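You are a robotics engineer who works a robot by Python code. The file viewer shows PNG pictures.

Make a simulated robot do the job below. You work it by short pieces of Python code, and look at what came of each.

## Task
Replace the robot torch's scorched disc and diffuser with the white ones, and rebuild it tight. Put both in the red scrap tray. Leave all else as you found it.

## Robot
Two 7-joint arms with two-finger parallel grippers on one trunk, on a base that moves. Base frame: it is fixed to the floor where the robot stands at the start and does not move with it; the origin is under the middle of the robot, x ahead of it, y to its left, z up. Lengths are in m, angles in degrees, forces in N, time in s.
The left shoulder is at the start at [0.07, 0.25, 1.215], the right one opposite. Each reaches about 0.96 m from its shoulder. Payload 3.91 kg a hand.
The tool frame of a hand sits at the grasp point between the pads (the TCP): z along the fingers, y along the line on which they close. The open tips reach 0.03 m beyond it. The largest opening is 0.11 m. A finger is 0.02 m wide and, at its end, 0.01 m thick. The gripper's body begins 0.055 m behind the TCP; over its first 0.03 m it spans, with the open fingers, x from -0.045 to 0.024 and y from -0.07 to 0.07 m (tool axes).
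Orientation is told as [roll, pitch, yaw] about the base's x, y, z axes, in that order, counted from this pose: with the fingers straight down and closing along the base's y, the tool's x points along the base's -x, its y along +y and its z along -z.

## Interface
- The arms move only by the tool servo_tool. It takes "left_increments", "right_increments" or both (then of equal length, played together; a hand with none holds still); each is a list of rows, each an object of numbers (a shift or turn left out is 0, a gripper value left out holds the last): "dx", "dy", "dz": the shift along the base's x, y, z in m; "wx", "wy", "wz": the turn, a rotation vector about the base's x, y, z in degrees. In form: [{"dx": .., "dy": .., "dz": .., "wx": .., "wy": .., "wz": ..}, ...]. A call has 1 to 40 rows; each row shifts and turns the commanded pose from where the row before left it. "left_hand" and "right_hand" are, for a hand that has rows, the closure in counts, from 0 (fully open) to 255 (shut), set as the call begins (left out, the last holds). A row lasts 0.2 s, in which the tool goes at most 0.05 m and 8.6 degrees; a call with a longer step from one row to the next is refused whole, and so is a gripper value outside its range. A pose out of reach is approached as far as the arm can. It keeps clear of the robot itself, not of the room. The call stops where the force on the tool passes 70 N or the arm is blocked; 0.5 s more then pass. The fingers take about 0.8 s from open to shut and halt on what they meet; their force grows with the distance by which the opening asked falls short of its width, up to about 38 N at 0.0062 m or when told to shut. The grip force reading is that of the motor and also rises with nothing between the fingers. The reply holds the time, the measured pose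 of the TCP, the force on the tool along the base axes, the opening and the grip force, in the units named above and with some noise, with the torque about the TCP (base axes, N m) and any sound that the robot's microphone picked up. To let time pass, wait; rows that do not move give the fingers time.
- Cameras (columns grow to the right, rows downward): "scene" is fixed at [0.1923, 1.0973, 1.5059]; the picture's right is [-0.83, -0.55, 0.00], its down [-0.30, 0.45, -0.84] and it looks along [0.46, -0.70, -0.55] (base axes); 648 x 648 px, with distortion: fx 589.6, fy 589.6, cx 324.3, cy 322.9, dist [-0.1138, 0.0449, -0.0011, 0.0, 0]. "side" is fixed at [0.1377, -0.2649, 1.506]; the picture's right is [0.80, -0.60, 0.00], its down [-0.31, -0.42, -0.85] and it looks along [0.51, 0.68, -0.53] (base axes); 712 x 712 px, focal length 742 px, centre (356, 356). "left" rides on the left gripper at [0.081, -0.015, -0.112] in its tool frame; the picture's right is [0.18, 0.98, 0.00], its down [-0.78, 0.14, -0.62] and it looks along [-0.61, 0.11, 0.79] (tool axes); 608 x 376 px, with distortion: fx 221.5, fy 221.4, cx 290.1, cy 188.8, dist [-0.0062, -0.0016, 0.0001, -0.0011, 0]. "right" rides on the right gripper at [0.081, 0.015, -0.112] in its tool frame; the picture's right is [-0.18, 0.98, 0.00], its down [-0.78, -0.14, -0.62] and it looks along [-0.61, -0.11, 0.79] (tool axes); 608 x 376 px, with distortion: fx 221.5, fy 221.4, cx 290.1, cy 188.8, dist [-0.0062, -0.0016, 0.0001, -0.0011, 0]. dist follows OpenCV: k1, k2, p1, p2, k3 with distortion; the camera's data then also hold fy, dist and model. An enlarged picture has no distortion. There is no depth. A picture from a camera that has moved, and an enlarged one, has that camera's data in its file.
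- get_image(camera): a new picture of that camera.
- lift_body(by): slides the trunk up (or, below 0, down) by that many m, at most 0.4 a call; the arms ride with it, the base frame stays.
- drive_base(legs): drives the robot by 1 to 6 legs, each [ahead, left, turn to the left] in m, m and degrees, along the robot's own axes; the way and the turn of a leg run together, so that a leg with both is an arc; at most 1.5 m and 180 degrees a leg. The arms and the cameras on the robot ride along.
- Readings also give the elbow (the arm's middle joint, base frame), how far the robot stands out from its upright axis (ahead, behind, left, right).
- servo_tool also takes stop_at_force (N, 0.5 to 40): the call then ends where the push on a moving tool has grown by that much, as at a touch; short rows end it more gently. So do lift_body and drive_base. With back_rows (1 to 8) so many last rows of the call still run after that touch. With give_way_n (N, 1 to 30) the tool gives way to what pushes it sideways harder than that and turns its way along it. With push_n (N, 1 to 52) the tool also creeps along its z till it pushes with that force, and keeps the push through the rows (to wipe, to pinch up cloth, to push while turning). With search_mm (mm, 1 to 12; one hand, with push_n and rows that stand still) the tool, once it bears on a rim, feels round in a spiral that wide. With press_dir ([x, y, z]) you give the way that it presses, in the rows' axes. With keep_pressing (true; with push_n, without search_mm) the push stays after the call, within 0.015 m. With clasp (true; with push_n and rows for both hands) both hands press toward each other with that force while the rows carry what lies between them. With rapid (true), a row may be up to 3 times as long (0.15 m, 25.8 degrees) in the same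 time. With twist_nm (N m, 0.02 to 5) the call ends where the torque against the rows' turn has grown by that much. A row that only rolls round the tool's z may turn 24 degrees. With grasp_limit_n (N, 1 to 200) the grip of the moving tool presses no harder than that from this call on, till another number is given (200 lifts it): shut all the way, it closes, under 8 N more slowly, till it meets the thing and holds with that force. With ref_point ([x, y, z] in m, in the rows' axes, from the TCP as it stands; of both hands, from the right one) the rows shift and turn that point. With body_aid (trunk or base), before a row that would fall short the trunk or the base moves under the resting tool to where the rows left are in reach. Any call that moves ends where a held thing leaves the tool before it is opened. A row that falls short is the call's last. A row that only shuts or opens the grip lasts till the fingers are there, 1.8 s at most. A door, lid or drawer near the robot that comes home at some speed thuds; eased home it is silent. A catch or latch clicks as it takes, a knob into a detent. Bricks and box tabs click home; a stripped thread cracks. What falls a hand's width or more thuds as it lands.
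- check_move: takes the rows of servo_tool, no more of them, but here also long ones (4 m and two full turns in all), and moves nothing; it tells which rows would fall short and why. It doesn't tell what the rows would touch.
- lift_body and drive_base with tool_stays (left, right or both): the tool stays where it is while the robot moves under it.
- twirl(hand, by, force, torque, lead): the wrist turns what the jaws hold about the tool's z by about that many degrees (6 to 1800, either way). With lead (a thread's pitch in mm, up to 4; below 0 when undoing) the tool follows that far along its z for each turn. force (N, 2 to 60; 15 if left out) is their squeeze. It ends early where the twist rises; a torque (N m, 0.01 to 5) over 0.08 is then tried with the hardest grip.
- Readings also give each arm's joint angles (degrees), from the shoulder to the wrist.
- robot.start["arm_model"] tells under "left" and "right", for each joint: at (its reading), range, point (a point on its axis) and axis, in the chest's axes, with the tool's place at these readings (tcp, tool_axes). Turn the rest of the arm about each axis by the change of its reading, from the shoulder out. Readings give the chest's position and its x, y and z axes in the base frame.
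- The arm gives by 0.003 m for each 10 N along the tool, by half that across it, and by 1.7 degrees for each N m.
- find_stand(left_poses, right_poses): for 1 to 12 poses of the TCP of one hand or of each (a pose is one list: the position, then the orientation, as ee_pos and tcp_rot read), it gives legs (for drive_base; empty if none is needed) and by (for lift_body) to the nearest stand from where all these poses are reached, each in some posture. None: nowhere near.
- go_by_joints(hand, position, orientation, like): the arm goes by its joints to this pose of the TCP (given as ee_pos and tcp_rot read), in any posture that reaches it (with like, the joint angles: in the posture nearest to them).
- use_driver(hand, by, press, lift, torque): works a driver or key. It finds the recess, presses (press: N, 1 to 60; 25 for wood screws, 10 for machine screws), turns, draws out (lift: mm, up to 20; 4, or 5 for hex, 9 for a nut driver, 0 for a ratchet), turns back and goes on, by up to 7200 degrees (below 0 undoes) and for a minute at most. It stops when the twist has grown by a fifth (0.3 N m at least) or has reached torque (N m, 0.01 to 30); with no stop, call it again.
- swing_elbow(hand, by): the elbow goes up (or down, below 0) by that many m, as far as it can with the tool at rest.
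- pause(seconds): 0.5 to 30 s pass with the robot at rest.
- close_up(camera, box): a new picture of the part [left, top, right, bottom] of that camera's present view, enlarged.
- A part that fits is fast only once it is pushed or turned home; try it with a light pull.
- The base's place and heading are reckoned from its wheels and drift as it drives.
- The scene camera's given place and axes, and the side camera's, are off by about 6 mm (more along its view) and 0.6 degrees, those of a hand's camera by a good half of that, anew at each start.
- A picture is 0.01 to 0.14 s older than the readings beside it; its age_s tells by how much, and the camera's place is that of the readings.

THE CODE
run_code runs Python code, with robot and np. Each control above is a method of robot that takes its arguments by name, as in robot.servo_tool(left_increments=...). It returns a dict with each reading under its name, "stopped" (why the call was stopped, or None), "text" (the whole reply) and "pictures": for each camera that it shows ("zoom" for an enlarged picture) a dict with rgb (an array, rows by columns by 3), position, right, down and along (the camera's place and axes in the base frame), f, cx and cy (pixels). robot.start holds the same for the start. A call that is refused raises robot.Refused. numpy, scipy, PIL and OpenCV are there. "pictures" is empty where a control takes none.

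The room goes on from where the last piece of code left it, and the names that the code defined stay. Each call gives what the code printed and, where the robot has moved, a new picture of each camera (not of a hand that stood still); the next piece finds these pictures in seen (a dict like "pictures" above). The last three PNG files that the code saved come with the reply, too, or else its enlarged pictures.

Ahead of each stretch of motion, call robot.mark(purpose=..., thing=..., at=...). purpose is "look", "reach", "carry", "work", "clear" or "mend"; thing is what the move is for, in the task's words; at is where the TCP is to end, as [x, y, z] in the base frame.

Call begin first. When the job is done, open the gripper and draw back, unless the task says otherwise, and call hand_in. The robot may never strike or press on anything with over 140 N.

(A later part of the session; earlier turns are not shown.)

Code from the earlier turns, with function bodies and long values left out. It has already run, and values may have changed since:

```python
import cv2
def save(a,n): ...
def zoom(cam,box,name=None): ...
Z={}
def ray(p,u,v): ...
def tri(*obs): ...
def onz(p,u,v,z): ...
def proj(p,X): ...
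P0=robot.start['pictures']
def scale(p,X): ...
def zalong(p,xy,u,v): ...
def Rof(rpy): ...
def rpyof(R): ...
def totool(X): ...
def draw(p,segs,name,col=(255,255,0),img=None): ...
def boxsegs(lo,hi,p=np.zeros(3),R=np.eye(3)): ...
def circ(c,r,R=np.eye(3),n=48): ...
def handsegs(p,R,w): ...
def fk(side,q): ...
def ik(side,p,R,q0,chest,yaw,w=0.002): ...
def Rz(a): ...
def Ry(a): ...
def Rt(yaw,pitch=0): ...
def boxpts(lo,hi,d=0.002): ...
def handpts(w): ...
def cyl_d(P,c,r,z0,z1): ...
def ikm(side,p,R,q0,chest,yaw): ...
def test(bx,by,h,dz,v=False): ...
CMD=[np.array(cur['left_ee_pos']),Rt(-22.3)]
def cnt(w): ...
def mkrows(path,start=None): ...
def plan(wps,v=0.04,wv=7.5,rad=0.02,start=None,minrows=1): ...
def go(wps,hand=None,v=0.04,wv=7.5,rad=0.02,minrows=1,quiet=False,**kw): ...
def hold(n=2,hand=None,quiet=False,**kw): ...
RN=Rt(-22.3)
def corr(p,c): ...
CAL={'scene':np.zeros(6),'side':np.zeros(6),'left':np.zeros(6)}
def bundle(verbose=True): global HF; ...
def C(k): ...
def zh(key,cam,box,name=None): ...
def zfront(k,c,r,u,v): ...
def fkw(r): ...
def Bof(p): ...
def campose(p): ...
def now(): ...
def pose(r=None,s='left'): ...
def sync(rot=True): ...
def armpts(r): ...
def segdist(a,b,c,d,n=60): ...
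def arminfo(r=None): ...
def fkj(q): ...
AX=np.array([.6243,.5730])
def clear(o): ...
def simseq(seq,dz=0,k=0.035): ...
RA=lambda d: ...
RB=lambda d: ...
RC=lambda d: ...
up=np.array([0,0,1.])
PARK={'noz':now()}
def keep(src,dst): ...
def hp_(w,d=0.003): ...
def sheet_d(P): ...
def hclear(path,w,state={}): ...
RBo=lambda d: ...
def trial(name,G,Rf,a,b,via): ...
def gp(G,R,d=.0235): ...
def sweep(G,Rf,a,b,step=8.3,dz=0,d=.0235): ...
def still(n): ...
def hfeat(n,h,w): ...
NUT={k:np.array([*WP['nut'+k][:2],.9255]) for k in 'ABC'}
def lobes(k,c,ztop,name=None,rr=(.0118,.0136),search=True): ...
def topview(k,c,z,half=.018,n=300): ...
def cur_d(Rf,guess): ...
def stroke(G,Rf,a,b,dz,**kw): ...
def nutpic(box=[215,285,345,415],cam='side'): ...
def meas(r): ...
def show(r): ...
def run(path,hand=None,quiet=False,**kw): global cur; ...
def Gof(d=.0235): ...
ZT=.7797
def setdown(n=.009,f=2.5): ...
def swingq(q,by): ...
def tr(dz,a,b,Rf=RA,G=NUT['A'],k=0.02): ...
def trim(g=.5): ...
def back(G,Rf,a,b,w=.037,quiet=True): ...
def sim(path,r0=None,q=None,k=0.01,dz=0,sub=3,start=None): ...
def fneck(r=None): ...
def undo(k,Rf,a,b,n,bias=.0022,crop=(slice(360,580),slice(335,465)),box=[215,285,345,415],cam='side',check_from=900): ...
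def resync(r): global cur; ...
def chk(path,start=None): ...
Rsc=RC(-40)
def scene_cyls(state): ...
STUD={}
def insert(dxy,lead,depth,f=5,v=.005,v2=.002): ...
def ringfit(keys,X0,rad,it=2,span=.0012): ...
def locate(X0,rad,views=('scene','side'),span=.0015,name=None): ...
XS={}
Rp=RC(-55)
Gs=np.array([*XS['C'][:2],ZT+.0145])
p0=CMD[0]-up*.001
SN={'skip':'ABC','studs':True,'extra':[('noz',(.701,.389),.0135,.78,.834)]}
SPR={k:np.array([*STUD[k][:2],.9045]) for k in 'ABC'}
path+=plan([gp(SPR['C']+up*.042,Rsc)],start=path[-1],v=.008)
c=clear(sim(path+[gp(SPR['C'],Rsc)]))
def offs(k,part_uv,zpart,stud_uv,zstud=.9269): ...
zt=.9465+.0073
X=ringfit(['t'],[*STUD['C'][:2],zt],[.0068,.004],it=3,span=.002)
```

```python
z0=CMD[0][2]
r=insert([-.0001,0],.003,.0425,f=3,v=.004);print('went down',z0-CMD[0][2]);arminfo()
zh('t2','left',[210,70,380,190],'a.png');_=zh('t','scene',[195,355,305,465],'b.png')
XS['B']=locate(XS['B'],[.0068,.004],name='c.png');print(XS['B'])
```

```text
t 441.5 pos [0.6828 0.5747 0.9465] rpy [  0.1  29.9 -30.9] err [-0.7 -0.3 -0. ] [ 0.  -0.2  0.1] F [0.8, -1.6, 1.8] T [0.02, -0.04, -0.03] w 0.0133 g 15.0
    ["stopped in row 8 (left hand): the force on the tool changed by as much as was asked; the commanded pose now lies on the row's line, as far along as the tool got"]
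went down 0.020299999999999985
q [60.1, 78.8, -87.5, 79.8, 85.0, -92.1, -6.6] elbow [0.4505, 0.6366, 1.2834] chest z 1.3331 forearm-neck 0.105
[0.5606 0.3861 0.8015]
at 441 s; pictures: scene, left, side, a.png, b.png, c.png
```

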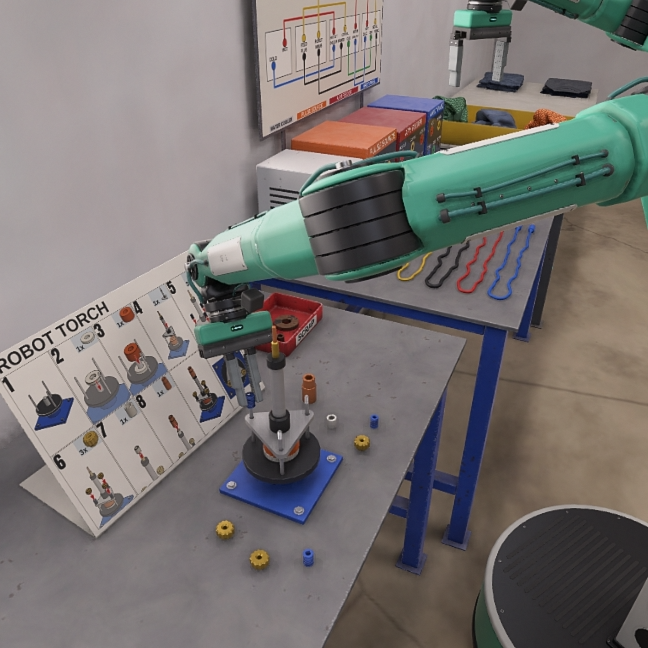

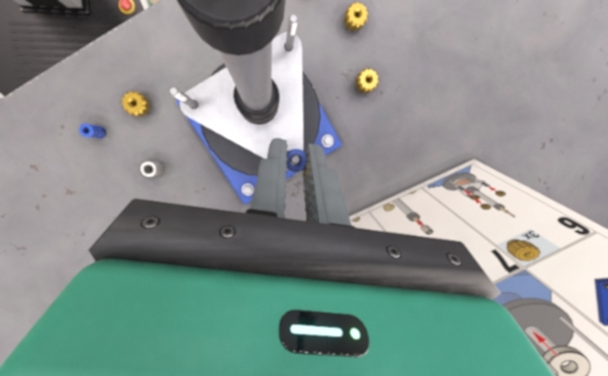

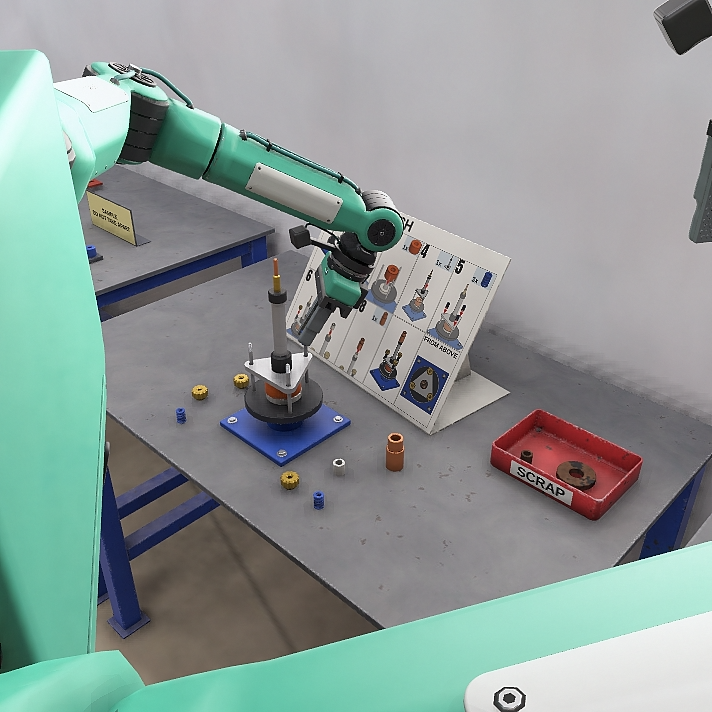

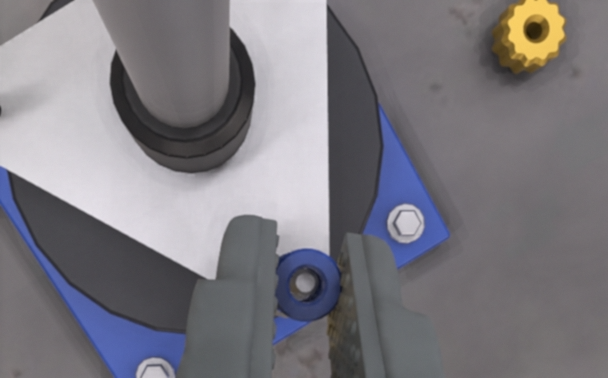

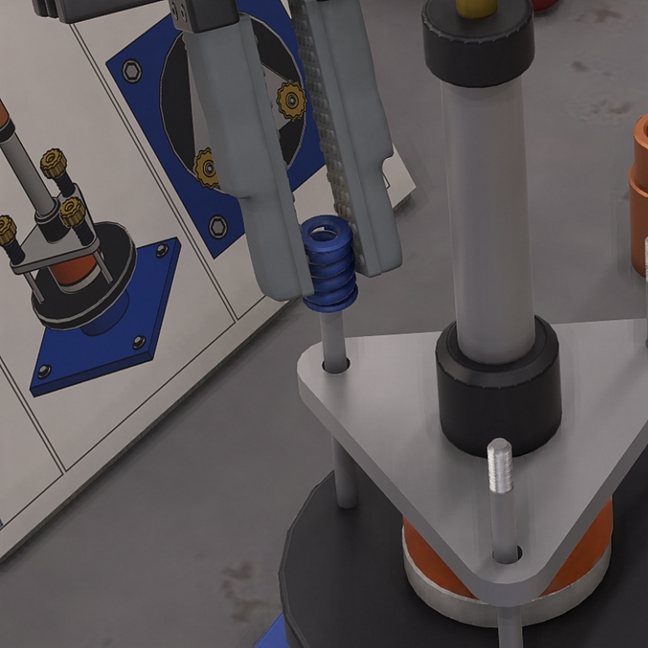

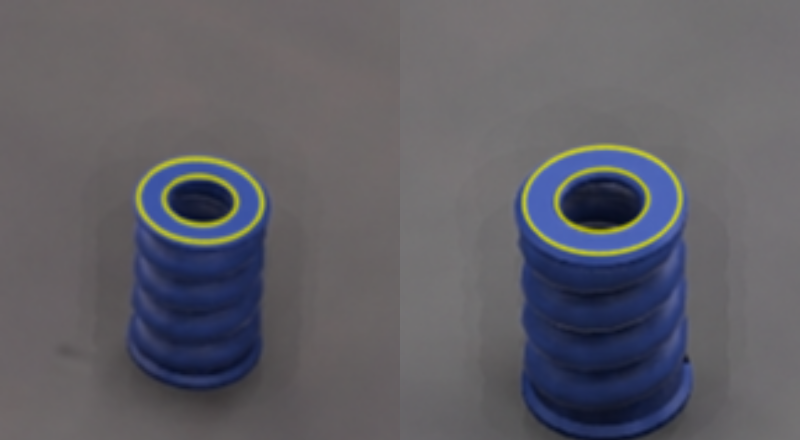

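```python
r=insert([.0002,-.0003],.003,.0425-(z0-CMD[0][2]),f=6,v=.004);print('went down',z0-CMD[0][2]);arminfo()
_=zh('t','scene',[195,355,305,465],'b.png')
```

```text
t 442.6 pos [0.6832 0.5748 0.9465] rpy [  0.1  30.  -30.9] err [-0.4 -0.3 -0. ] [ 0.1 -0.1  0. ] F [0.3, 0.7, 1.8] T [0.03, 0.02, -0.01] w 0.0133 g 15.5
    ["stopped in row 3 (left hand): the force on the tool changed by as much as was asked; the commanded pose now lies on the row's line, as far along as the tool got"]
went down 0.020375000000000032
q [59.9, 78.7, -87.4, 79.7, 85.0, -92.2, -6.6] elbow [0.4515, 0.6376, 1.2852] chest z 1.333 forearm-neck 0.104
at 443 s; pictures: scene, side, b.png
```

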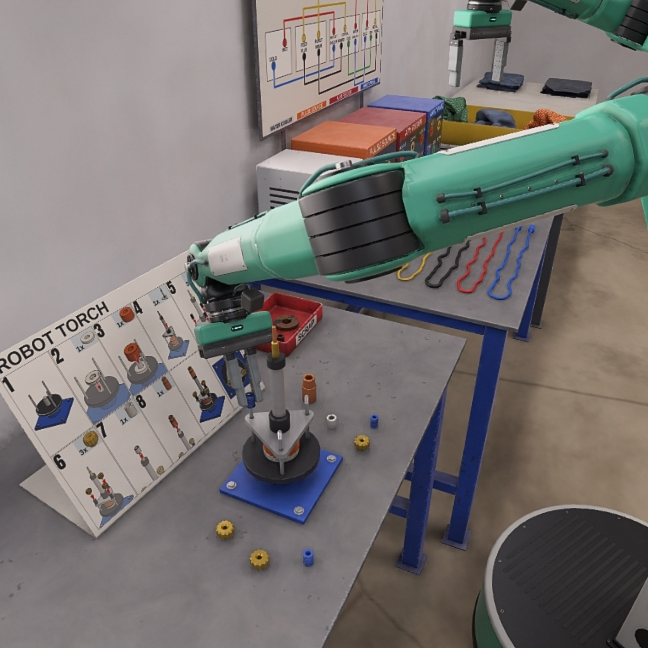

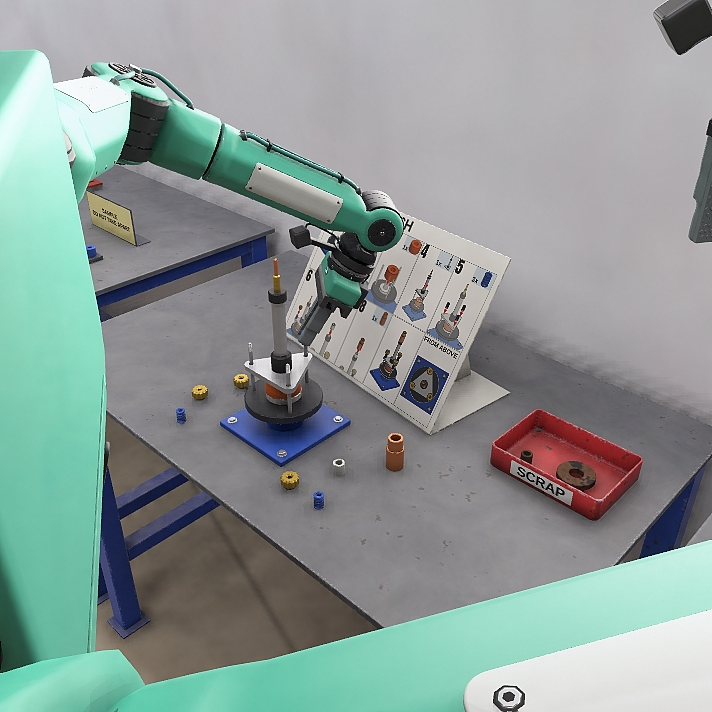

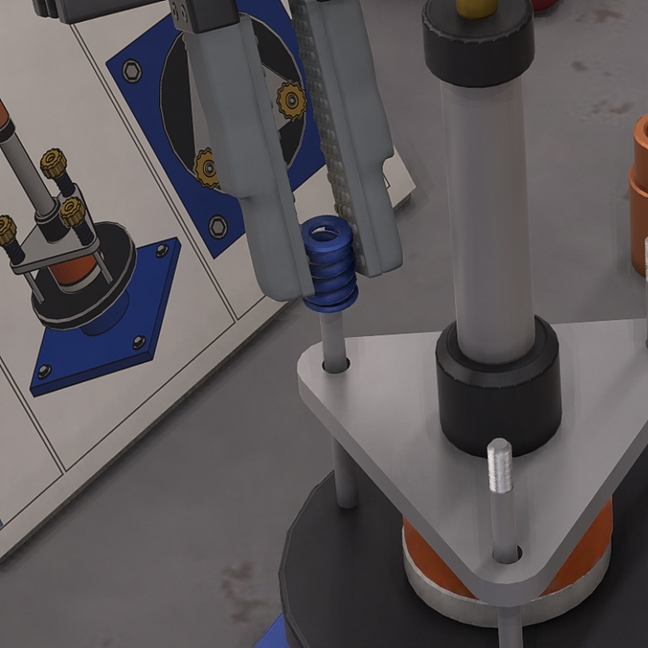

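```python
zh('t2','left',[270,142,322,178],'a.png');zh('t','scene',[225,380,280,435],'b.png');zh('t3','side',[275,315,335,375],'c.png')
Xs=STUD['C']
im=draw(C('t'),[circ([*Xs[:2],.9115],.0073),circ([*Xs[:2],.9335],.0068),circ([*Xs[:2],.9335],.004),circ([*Xs[:2],.89],.003)],'b.png')
```

```text
at 443 s; pictures: a.png, c.png, b.png
```

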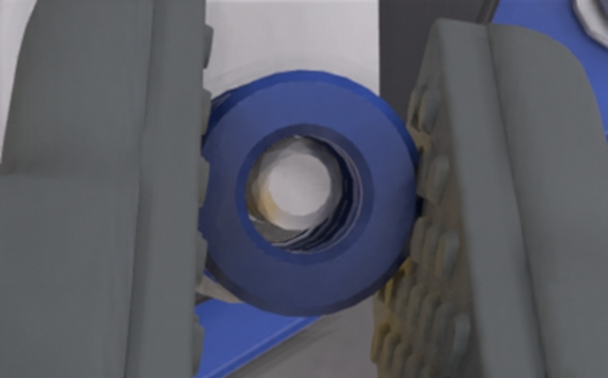

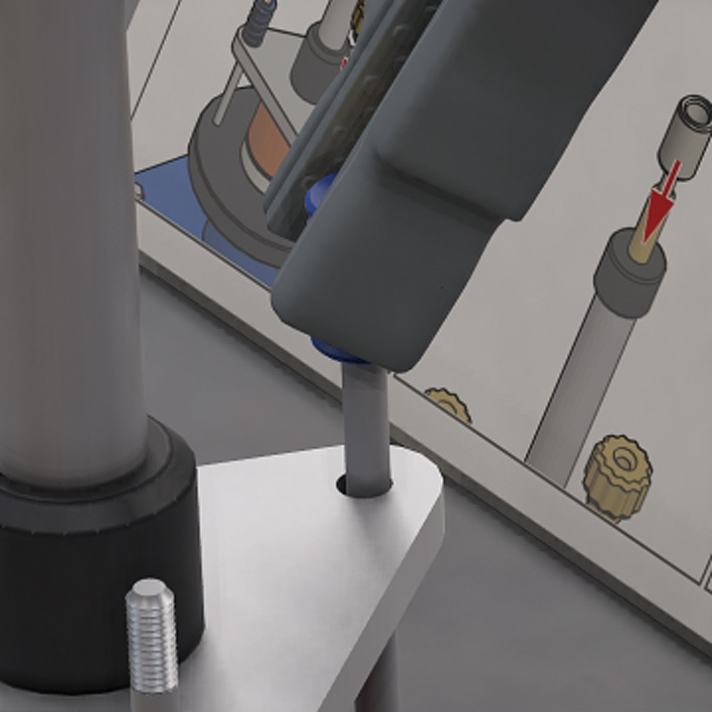

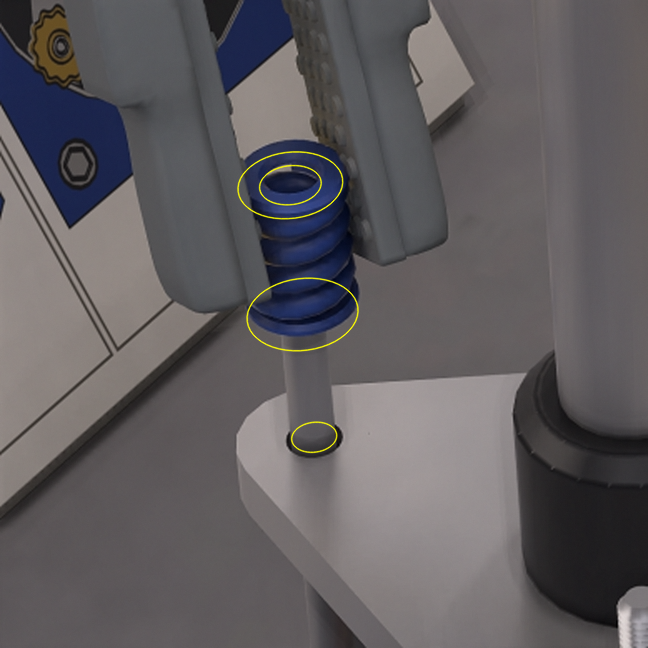

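```python
r=run([(CMD[0]+[-.0001,.0005,.0005],CMD[1]),(CMD[0]+[-.0002,.0009,.0003],CMD[1])]+[(CMD[0]+[-.0002,.0009,-z],CMD[1]) for z in (.001,.003,.006,.010,.014,.018,.021,.023,.025,.027)],stop_at_force=6)
print('went down',z0-CMD[0][2]);arminfo()
zh('t2','left',[270,142,322,178],'a.png');_=zh('t','scene',[195,355,305,465],'b.png')
```

```text
t 445.7 pos [0.683  0.5762 0.9254] rpy [  0.  30. -31.] err [-0.3  0.2  0. ] [ 0.  -0.1 -0. ] F [0.0, -0.2, 2.5] T [-0.03, 0.04, 0.0] w 0.0133 g 15.6
    ["stopped in row 12 (left hand): the force on the tool changed by as much as was asked; the commanded pose now lies on the row's line, as far along as the tool got"]
went down 0.041425000000000045
q [57.8, 77.1, -87.6, 77.5, 85.0, -89.7, -7.1] elbow [0.4574, 0.6319, 1.2754] chest z 1.333 forearm-neck 0.089
at 446 s; pictures: scene, left, side, a.png, b.png
```

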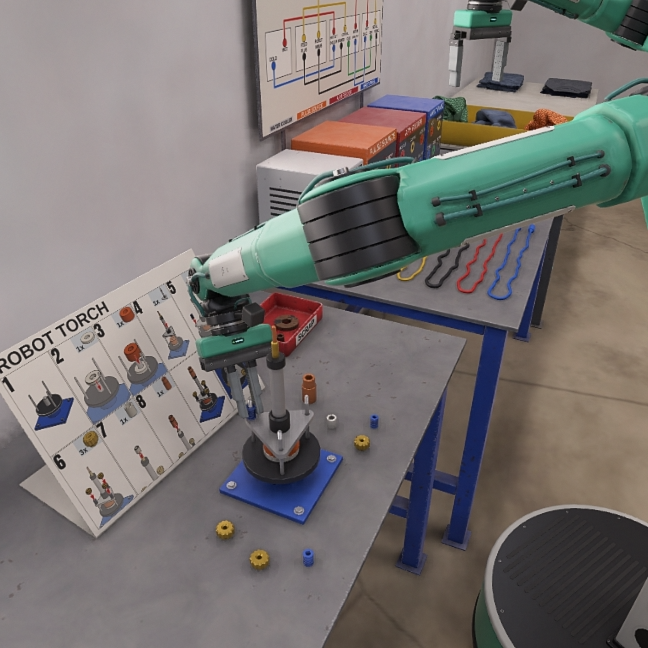

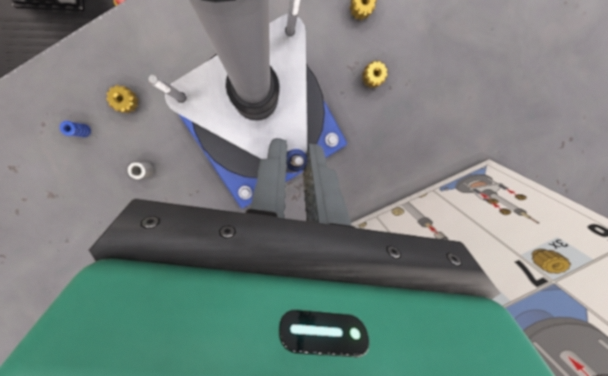

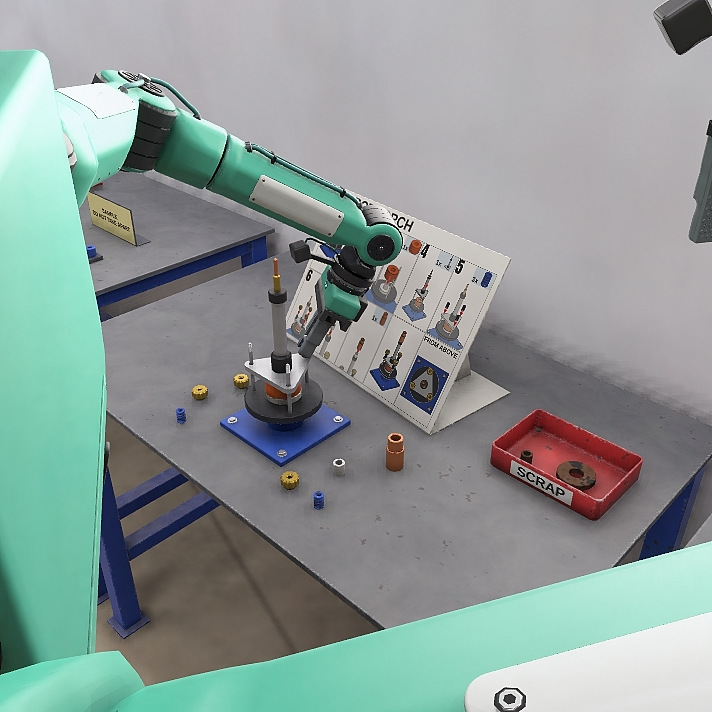

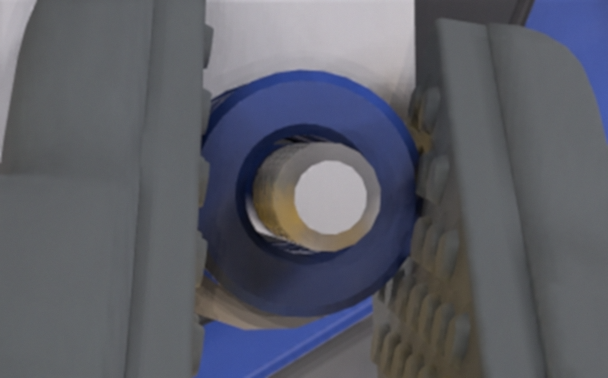

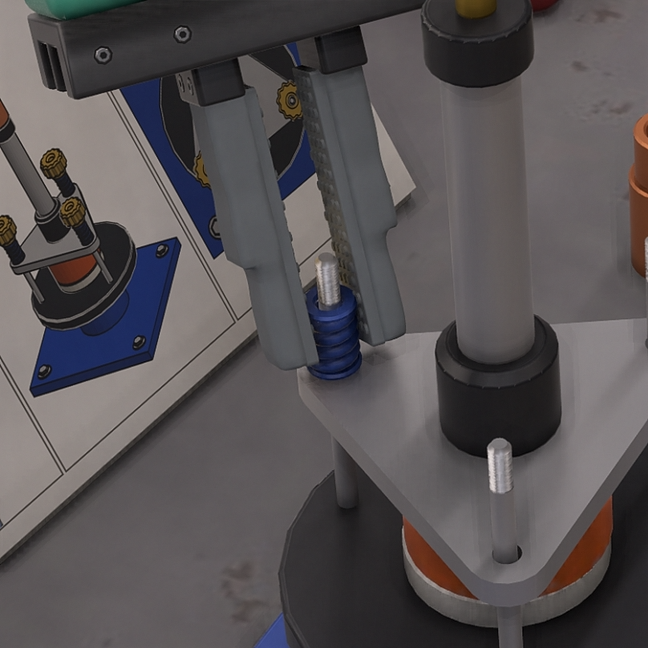

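```python
G=Gof();Rb=RB(60);Gs=np.array([*XS['B'][:2],ZT+.0145])
path=still(2)+plan([gp(G+up*.05,Rsc),gp([.67,.48,.95],Rt(-40,30)),gp(Gs+[.005,.01,.08],Rb),gp(Gs+up*.03,Rb)],v=.035,rad=.015)
path+=plan([gp(Gs,Rb)],start=path[-1],v=.01);chk(path)
c=clear(sim(path));print(c,hclear(path,.032,SN));assert c[0][0]>.012
robot.mark(purpose="reach",thing="spring for the front right stud",at=list(map(float,path[-1][0])))
r=run(path,hand=cnt(.032));arminfo()
zh('t2','left',[210,70,380,190],'a.png');_=zh('t','scene',[215,365,325,475],'b.png')
```

```text
every row is in reach
((np.float64(0.027), 'fore', 'neck', 1), 'margin 16', 'err 0.1', 'end q', array([ 43,  62, -86,  98,  68, -87,  13]), array([0.49, 0.58, 1.19])) (0.0103, 'fing', 'collar', 0.0)
t 450.1 pos [0.5663 0.376  0.8134] rpy [ -0.   29.7 -51.3] err [-1.7 -1.  -1.2] [-0.2 -0.1 -0.3] F [0.7, -0.7, -0.5] T [0.0, 0.02, 0.0] w 0.0322 g 0.1
q [48.6, 62.6, -93.2, 98.9, 69.4, -83.7, 14.2] elbow [0.4955, 0.5712, 1.2028] chest z 1.334 forearm-neck 0.136
at 450 s; pictures: scene, left, side, a.png, b.png
```

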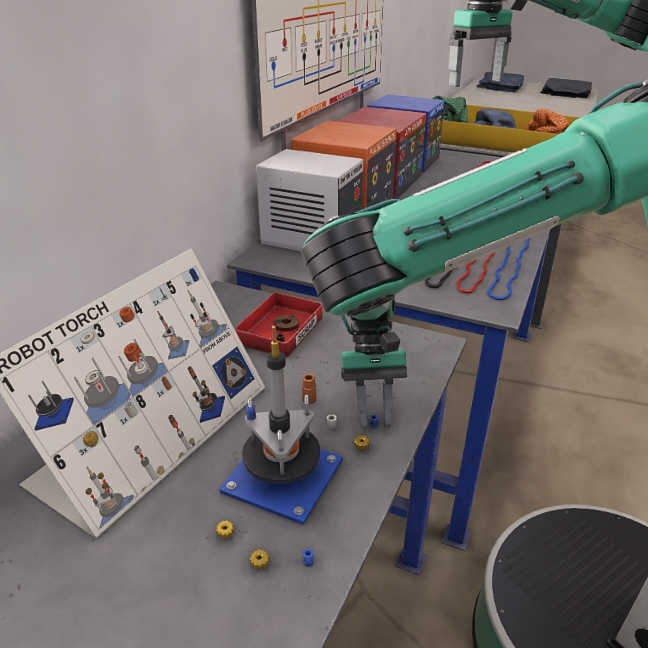

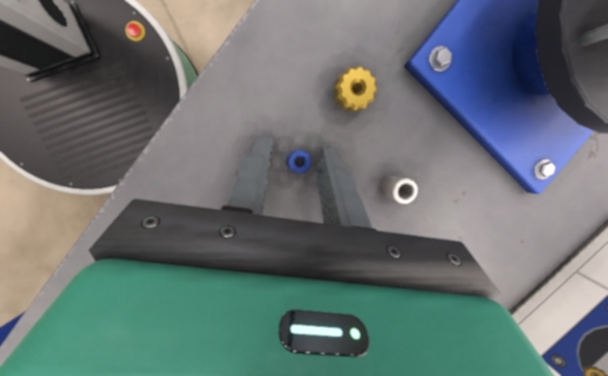

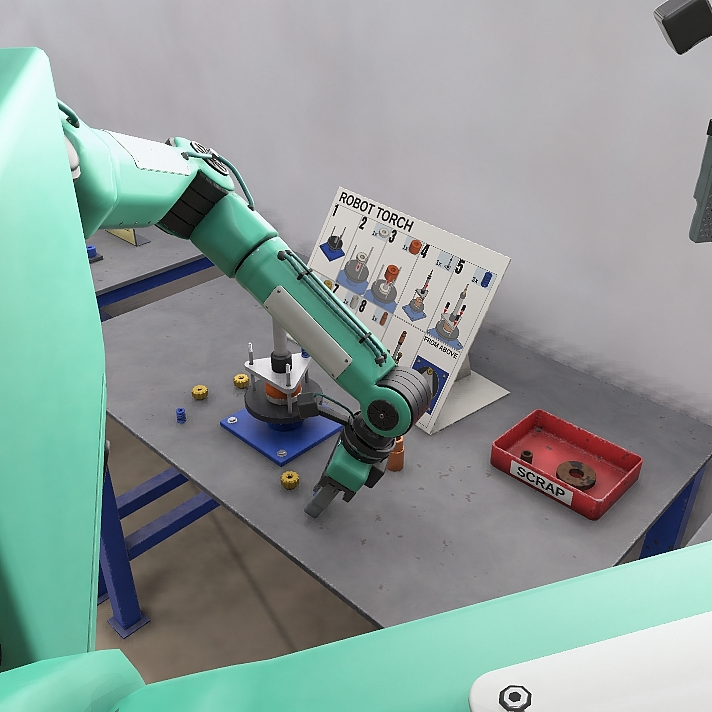

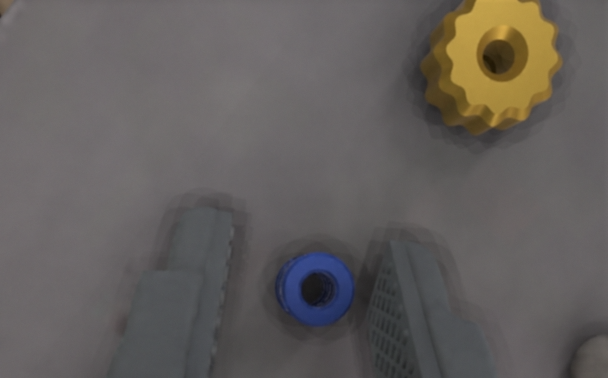

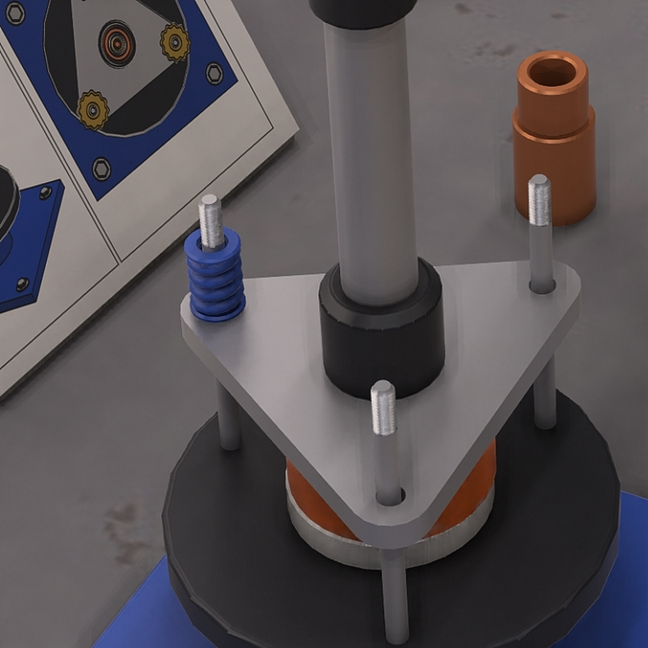

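```python
CMD[0]=CMD[0]+[-.0012,-.0009,-.0005]
r=run([gp(Gs,Rb)]*3,hand=255,grasp_limit_n=18)
path=plan([gp(Gs+up*.06,Rb),gp([.59,.48,.96],Rb),gp(SPR['B']+up*.063,Rb)],v=.035,rad=.015)
path+=plan([gp(SPR['B']+up*.041,Rb)],start=path[-1],v=.008);chk(path)
c=clear(sim(path+[gp(SPR['B'],Rb)]));print(c,hclear(path,.014,SN));assert c[0][0]>.012
robot.mark(purpose="carry",thing="spring for the front right stud",at=list(map(float,gp(SPR['B'],Rb)[0])))
r=run(path);arminfo()
zh('t2','left',[270,142,322,178],'a.png');zh('t','scene',[280,365,335,420],'b.png');_=zh('t3','side',[255,335,315,395],'c.png')
```

```text
t 451.2 pos [0.568  0.3773 0.8137] rpy [  0.1  29.8 -51.1] err [ 0.1  0.3 -0.9] [-0.1 -0.2 -0.2] F [1.2, -0.7, 0.0] T [-0.03, -0.01, -0.03] w 0.0138 g 2.0
every row is in reach
((np.float64(0.041), 'fore', 'neck', 13), 'margin 18', 'err 0.1', 'end q', array([ 50,  81, -84, 100,  74, -89,  -6]), array([0.43, 0.65, 1.29])) (0.0098, 'fing', 'studB', 12.0)
t 454.3 pos [0.6143 0.5174 0.9643] rpy [ -0.1  29.7 -51.3] err [ 0.9  0.1 -1.6] [-0.3 -0.1 -0.3] F [0.0, 0.1, 0.2] T [0.0, -0.01, -0.02] w 0.0132 g 18.3
q [55.5, 84.6, -84.5, 104.0, 75.5, -92.4, -6.2] elbow [0.4209, 0.6594, 1.3013] chest z 1.3352 forearm-neck 0.129
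at 454 s; pictures: scene, left, side, a.png, b.png, c.png
```

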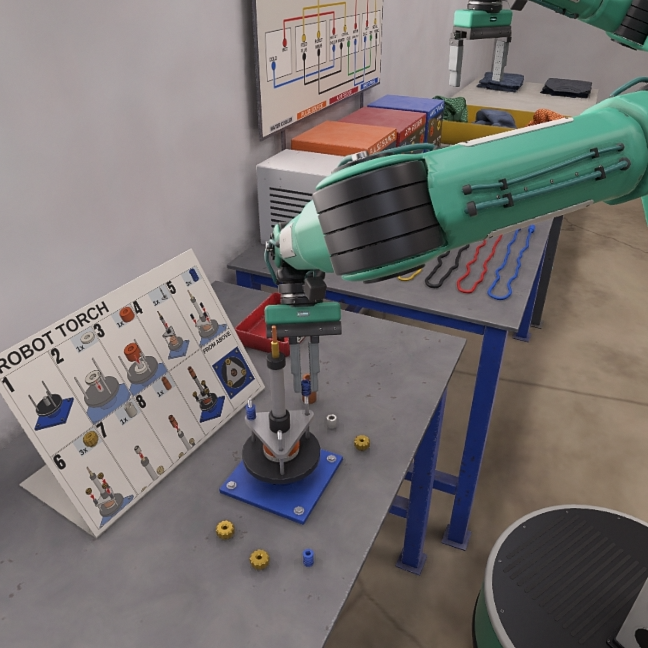

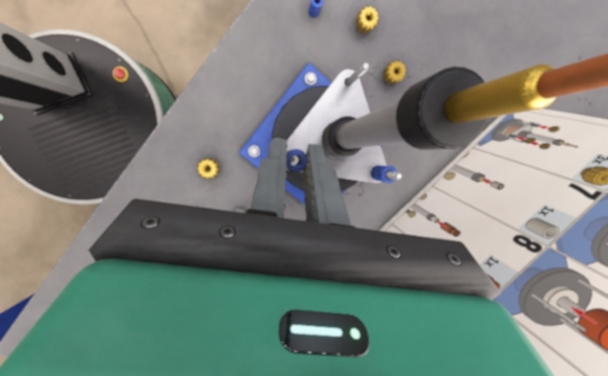

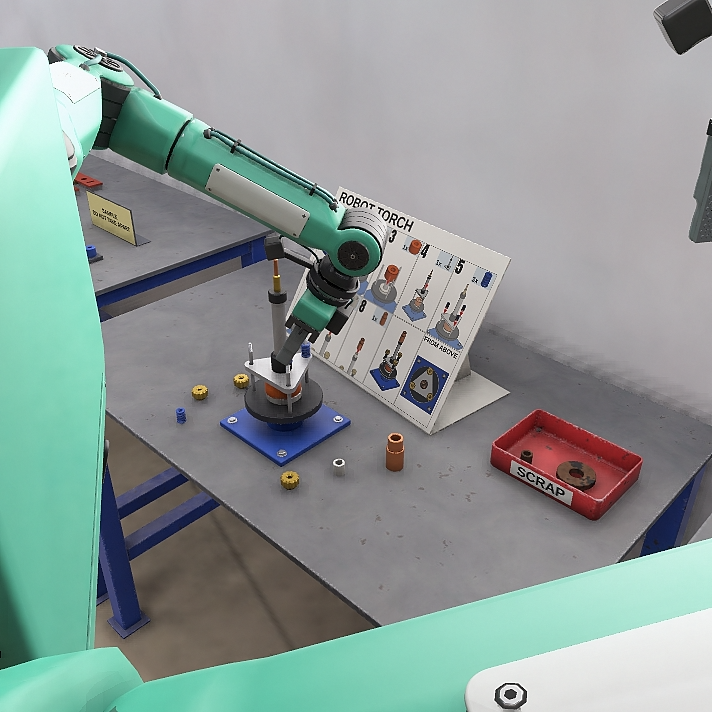

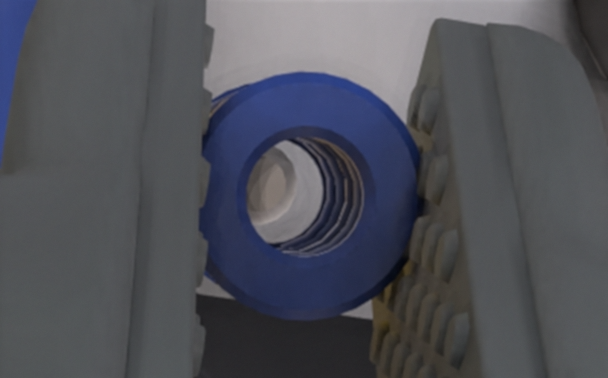

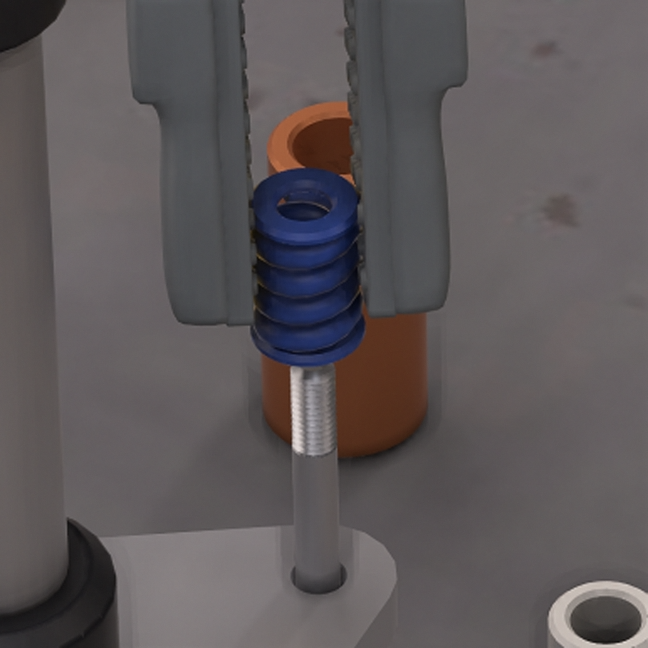

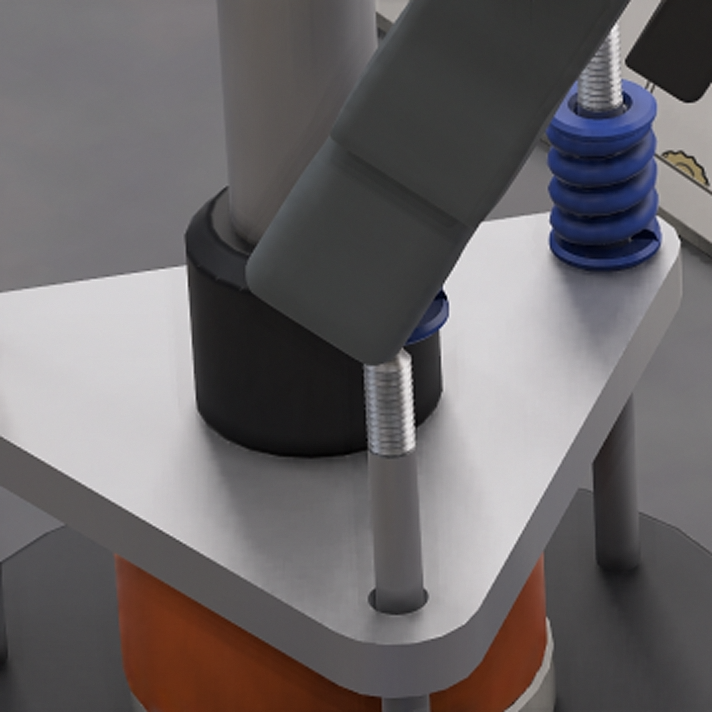

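```python
z0=CMD[0][2]
r=insert([-.0004,0],.003,.041,f=5,v=.004);print('went down',z0-CMD[0][2]);arminfo()
zh('t2','left',[270,142,322,178],'a.png');zh('t','scene',[280,375,335,430],'b.png');_=zh('t3','side',[255,345,315,405],'c.png')
```

```text
t 456.3 pos [0.6148 0.518  0.9462] rpy [ -0.1  29.8 -51.3] err [1.8 0.6 0. ] [-0.2 -0.1 -0.3] F [0.0, -0.3, 0.0] T [0.03, 0.04, -0.01] w 0.0132 g 18.9
    ["stopped in row 8 (left hand): the force on the tool changed by as much as was asked; the commanded pose now lies on the row's line, as far along as the tool got"]
went down 0.01970000000000005
q [53.9, 83.3, -85.0, 102.5, 74.7, -90.4, -5.8] elbow [0.429, 0.6553, 1.2986] chest z 1.3351 forearm-neck 0.117
at 456 s; pictures: scene, left, side, a.png, b.png, c.png
```

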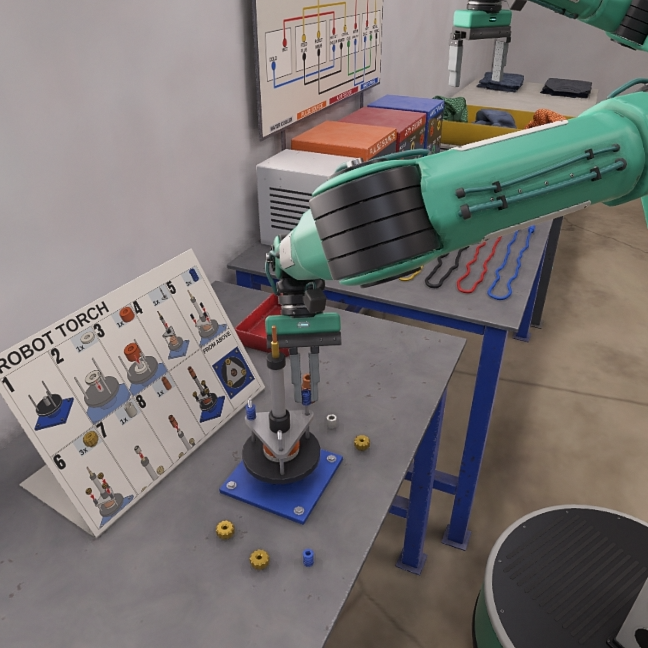

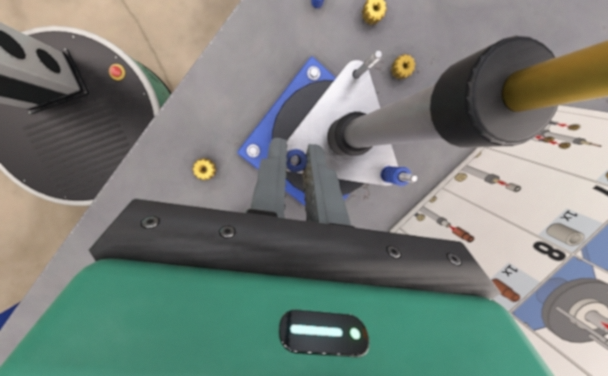

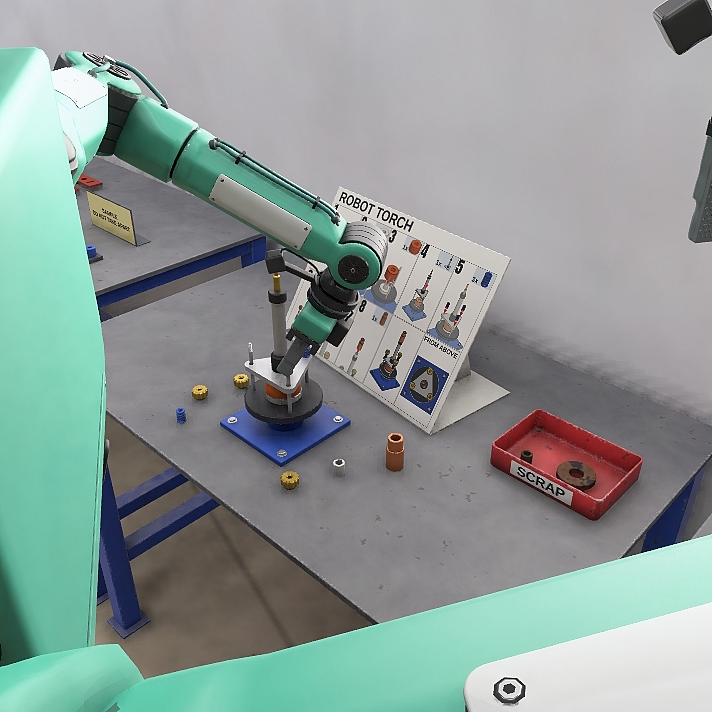

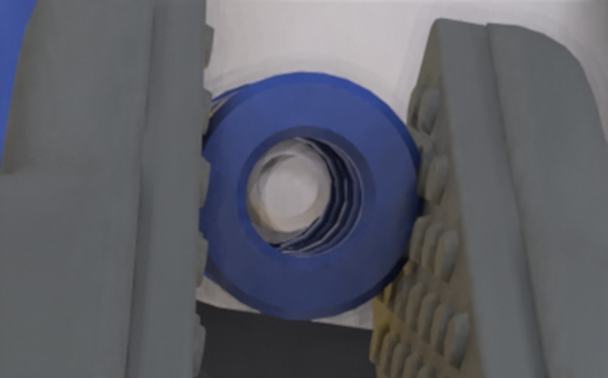

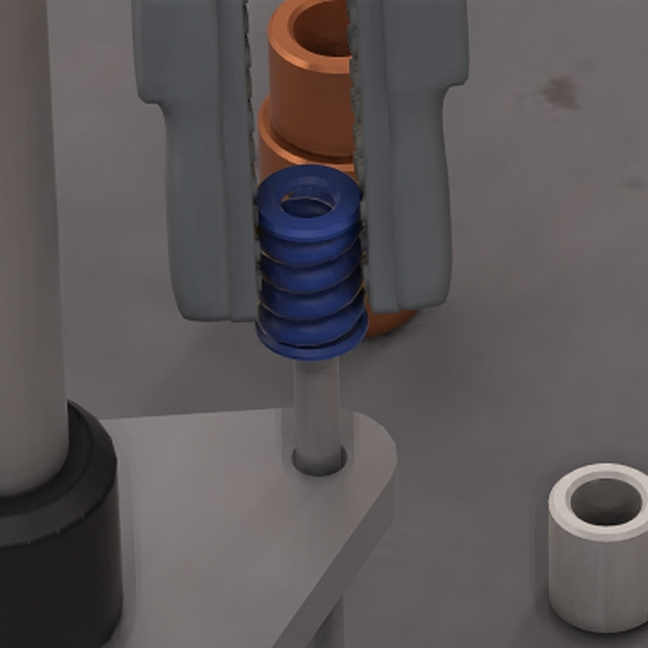

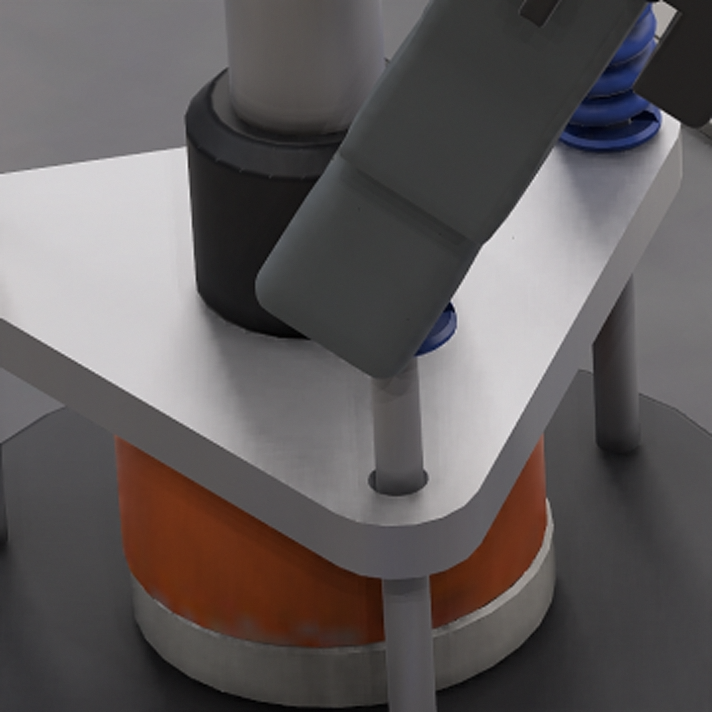

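```python
import inspect
print(CMD[0], z0, Gof())
print(SPR, NUT, STUD)
print(PARK)
```

```text
[0.613  0.5173 0.9462] 0.9658515969889343 [0.6056 0.5264 0.9258]
{'A': array([0.5922, 0.6121, 0.9045]), 'B': array([0.606 , 0.5264, 0.9045]), 'C': array([0.6735, 0.5811, 0.9045])} {'A': array([0.5922, 0.6121, 0.9255]), 'B': array([0.606 , 0.5265, 0.9255]), 'C': array([0.6733, 0.5812, 0.9255])} {'A': array([0.5922, 0.6121, 0.9268]), 'B': array([0.606 , 0.5264, 0.9269]), 'C': array([0.6735, 0.5811, 0.9269])}
{'noz': (array([0.7006, 0.3892, 0.8202]), array([[-0.9255,  0.3788, -0.0055],
       [ 0.3788,  0.9255, -0.0044],
       [ 0.0034, -0.0061, -1.    ]])), 'nutB': (array([0.5574, 0.4359, 0.8132]), array([[-0.545 ,  0.7771, -0.3147],
       [ 0.673 ,  0.6293,  0.3886],
       [ 0.5   ,  0.    , -0.866 ]])), 'sprB': (array([0.5674, 0.3759, 0.8143]), array([[-0.545 ,  0.7771, -0.3147],
       [ 0.673 ,  0.6293,  0.3886],
       [ 0.5   ,  0.    , -0.866 ]])), 'nutA': (array([0.5407, 0.7322, 0.8142]), array([[-0.6824,  0.6157,  0.394 ],
       [ 0.5332,  0.788 , -0.3078],
       [-0.5   ,  0.    , -0.866 ]])), 'sprA': (array([0.4922, 0.6964, 0.8148]), array([[-0.2095,  0.9703,  0.121 ],
       [ 0.8403,  0.2419, -0.4851],
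       [-0.5   , -0.    , -0.866 ]])), 'nutC': (array([0.6195, 0.7235, 0.813 ]), array([[ 0.2845, -0.9457,  0.1573],
       [-0.8239, -0.3251, -0.4642],
       [ 0.4902,  0.0025, -0.8716]])), 'sprC': (array([0.6332, 0.3365, 0.8157]), array([[-0.6016,  0.7193, -0.3473],
       [ 0.623 ,  0.6947,  0.3597],
       [ 0.5   , -0.    , -0.866 ]])), 'neck': (array([0.52  , 0.81  , 0.9277]), array([[-0.9252,  0.3795,  0.    ],
       [ 0.3795,  0.9252,  0.    ],
       [ 0.    ,  0.    , -1.    ]])), 'blk': (array([0.6227, 0.2678, 0.8202]), array([[-0.6269,  0.7727,  0.0993],
       [ 0.7632,  0.6347, -0.1209],
       [-0.1564, -0.    , -0.9877]]))}
at 456 s; pictures: none, as the robot has not moved
```

```python
zh('a','side',[225,325,345,445]);zh('b','scene',[225,380,335,490]);zh('c','left',[210,70,380,190])
save(Z['a']['rgb'],'a.png');save(Z['b']['rgb'],'b.png');save(Z['c']['rgb'],'c.png')
```

```text
at 456 s; pictures: a.png, b.png, c.png
```

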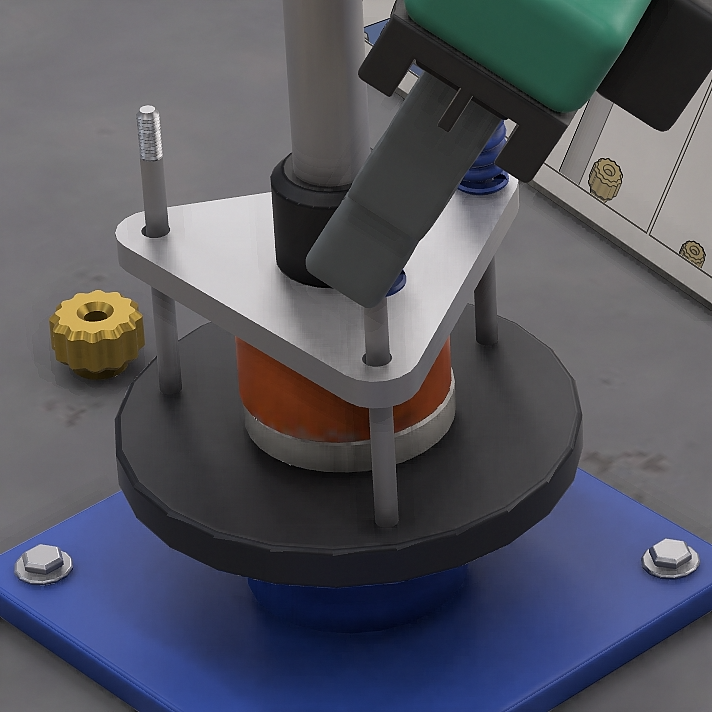

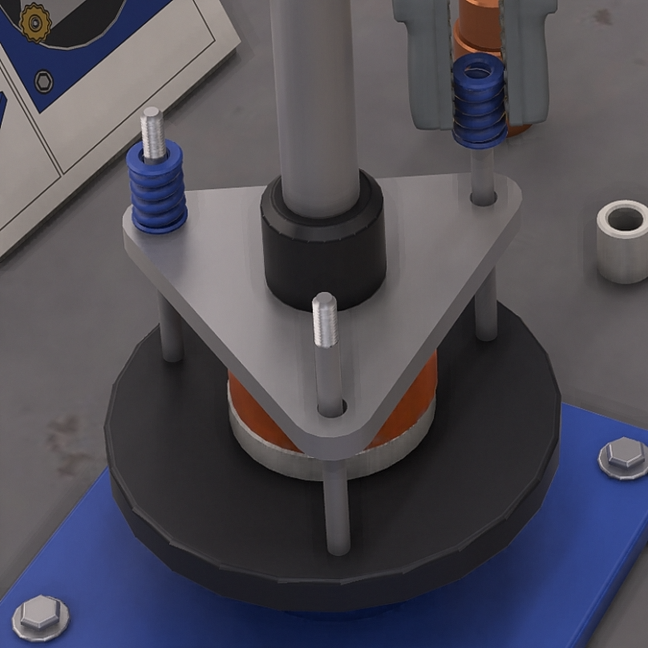

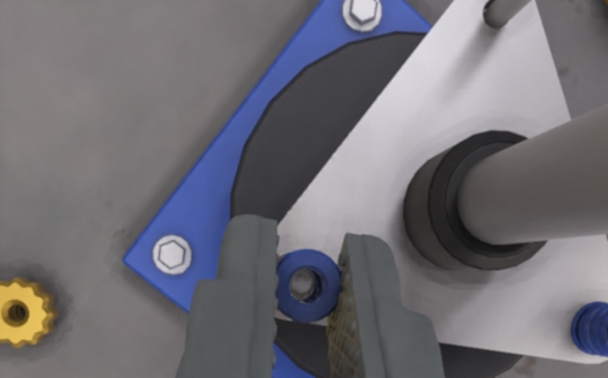

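```python
robot.mark(purpose='carry',thing='front-right spring',at=list(gp(SPR['B'],Rb)[0]))
p0,R=CMD[0].copy(),CMD[1].copy();d=np.array([-.0008,-.0003,0])
path=[(p0+d*.5+up*.0008,R),(p0+d+up*.0008,R)]+[(p0+d-up*z,R) for z in [.001,.003,.007,.012,.016,.018,.020,.022,.024,.026]]
r=run(path,stop_at_force=6)
print(z0-CMD[0][2],Gof())
zh('a','side',[225,325,345,445]);zh('b','scene',[225,380,335,490]);zh('c','left',[210,70,380,190])
save(Z['a']['rgb'],'a.png');save(Z['b']['rgb'],'b.png');save(Z['c']['rgb'],'c.png')
```

```text
t 459.5 pos [0.6129 0.5178 0.9227] rpy [  0.   29.8 -51.3] err [ 0.7  0.7 -0. ] [-0.2 -0.2 -0.3] F [1.7, 1.2, 0.5] T [0.04, -0.05, -0.01] w 0.0132 g 18.4
    ["stopped in row 12 (left hand): the force on the tool changed by as much as was asked; the commanded pose now lies on the row's line, as far along as the tool got"]
0.04310000000000003 [0.6048 0.5261 0.9024]
at 459 s; pictures: scene, left, side, a.png, b.png, c.png
```

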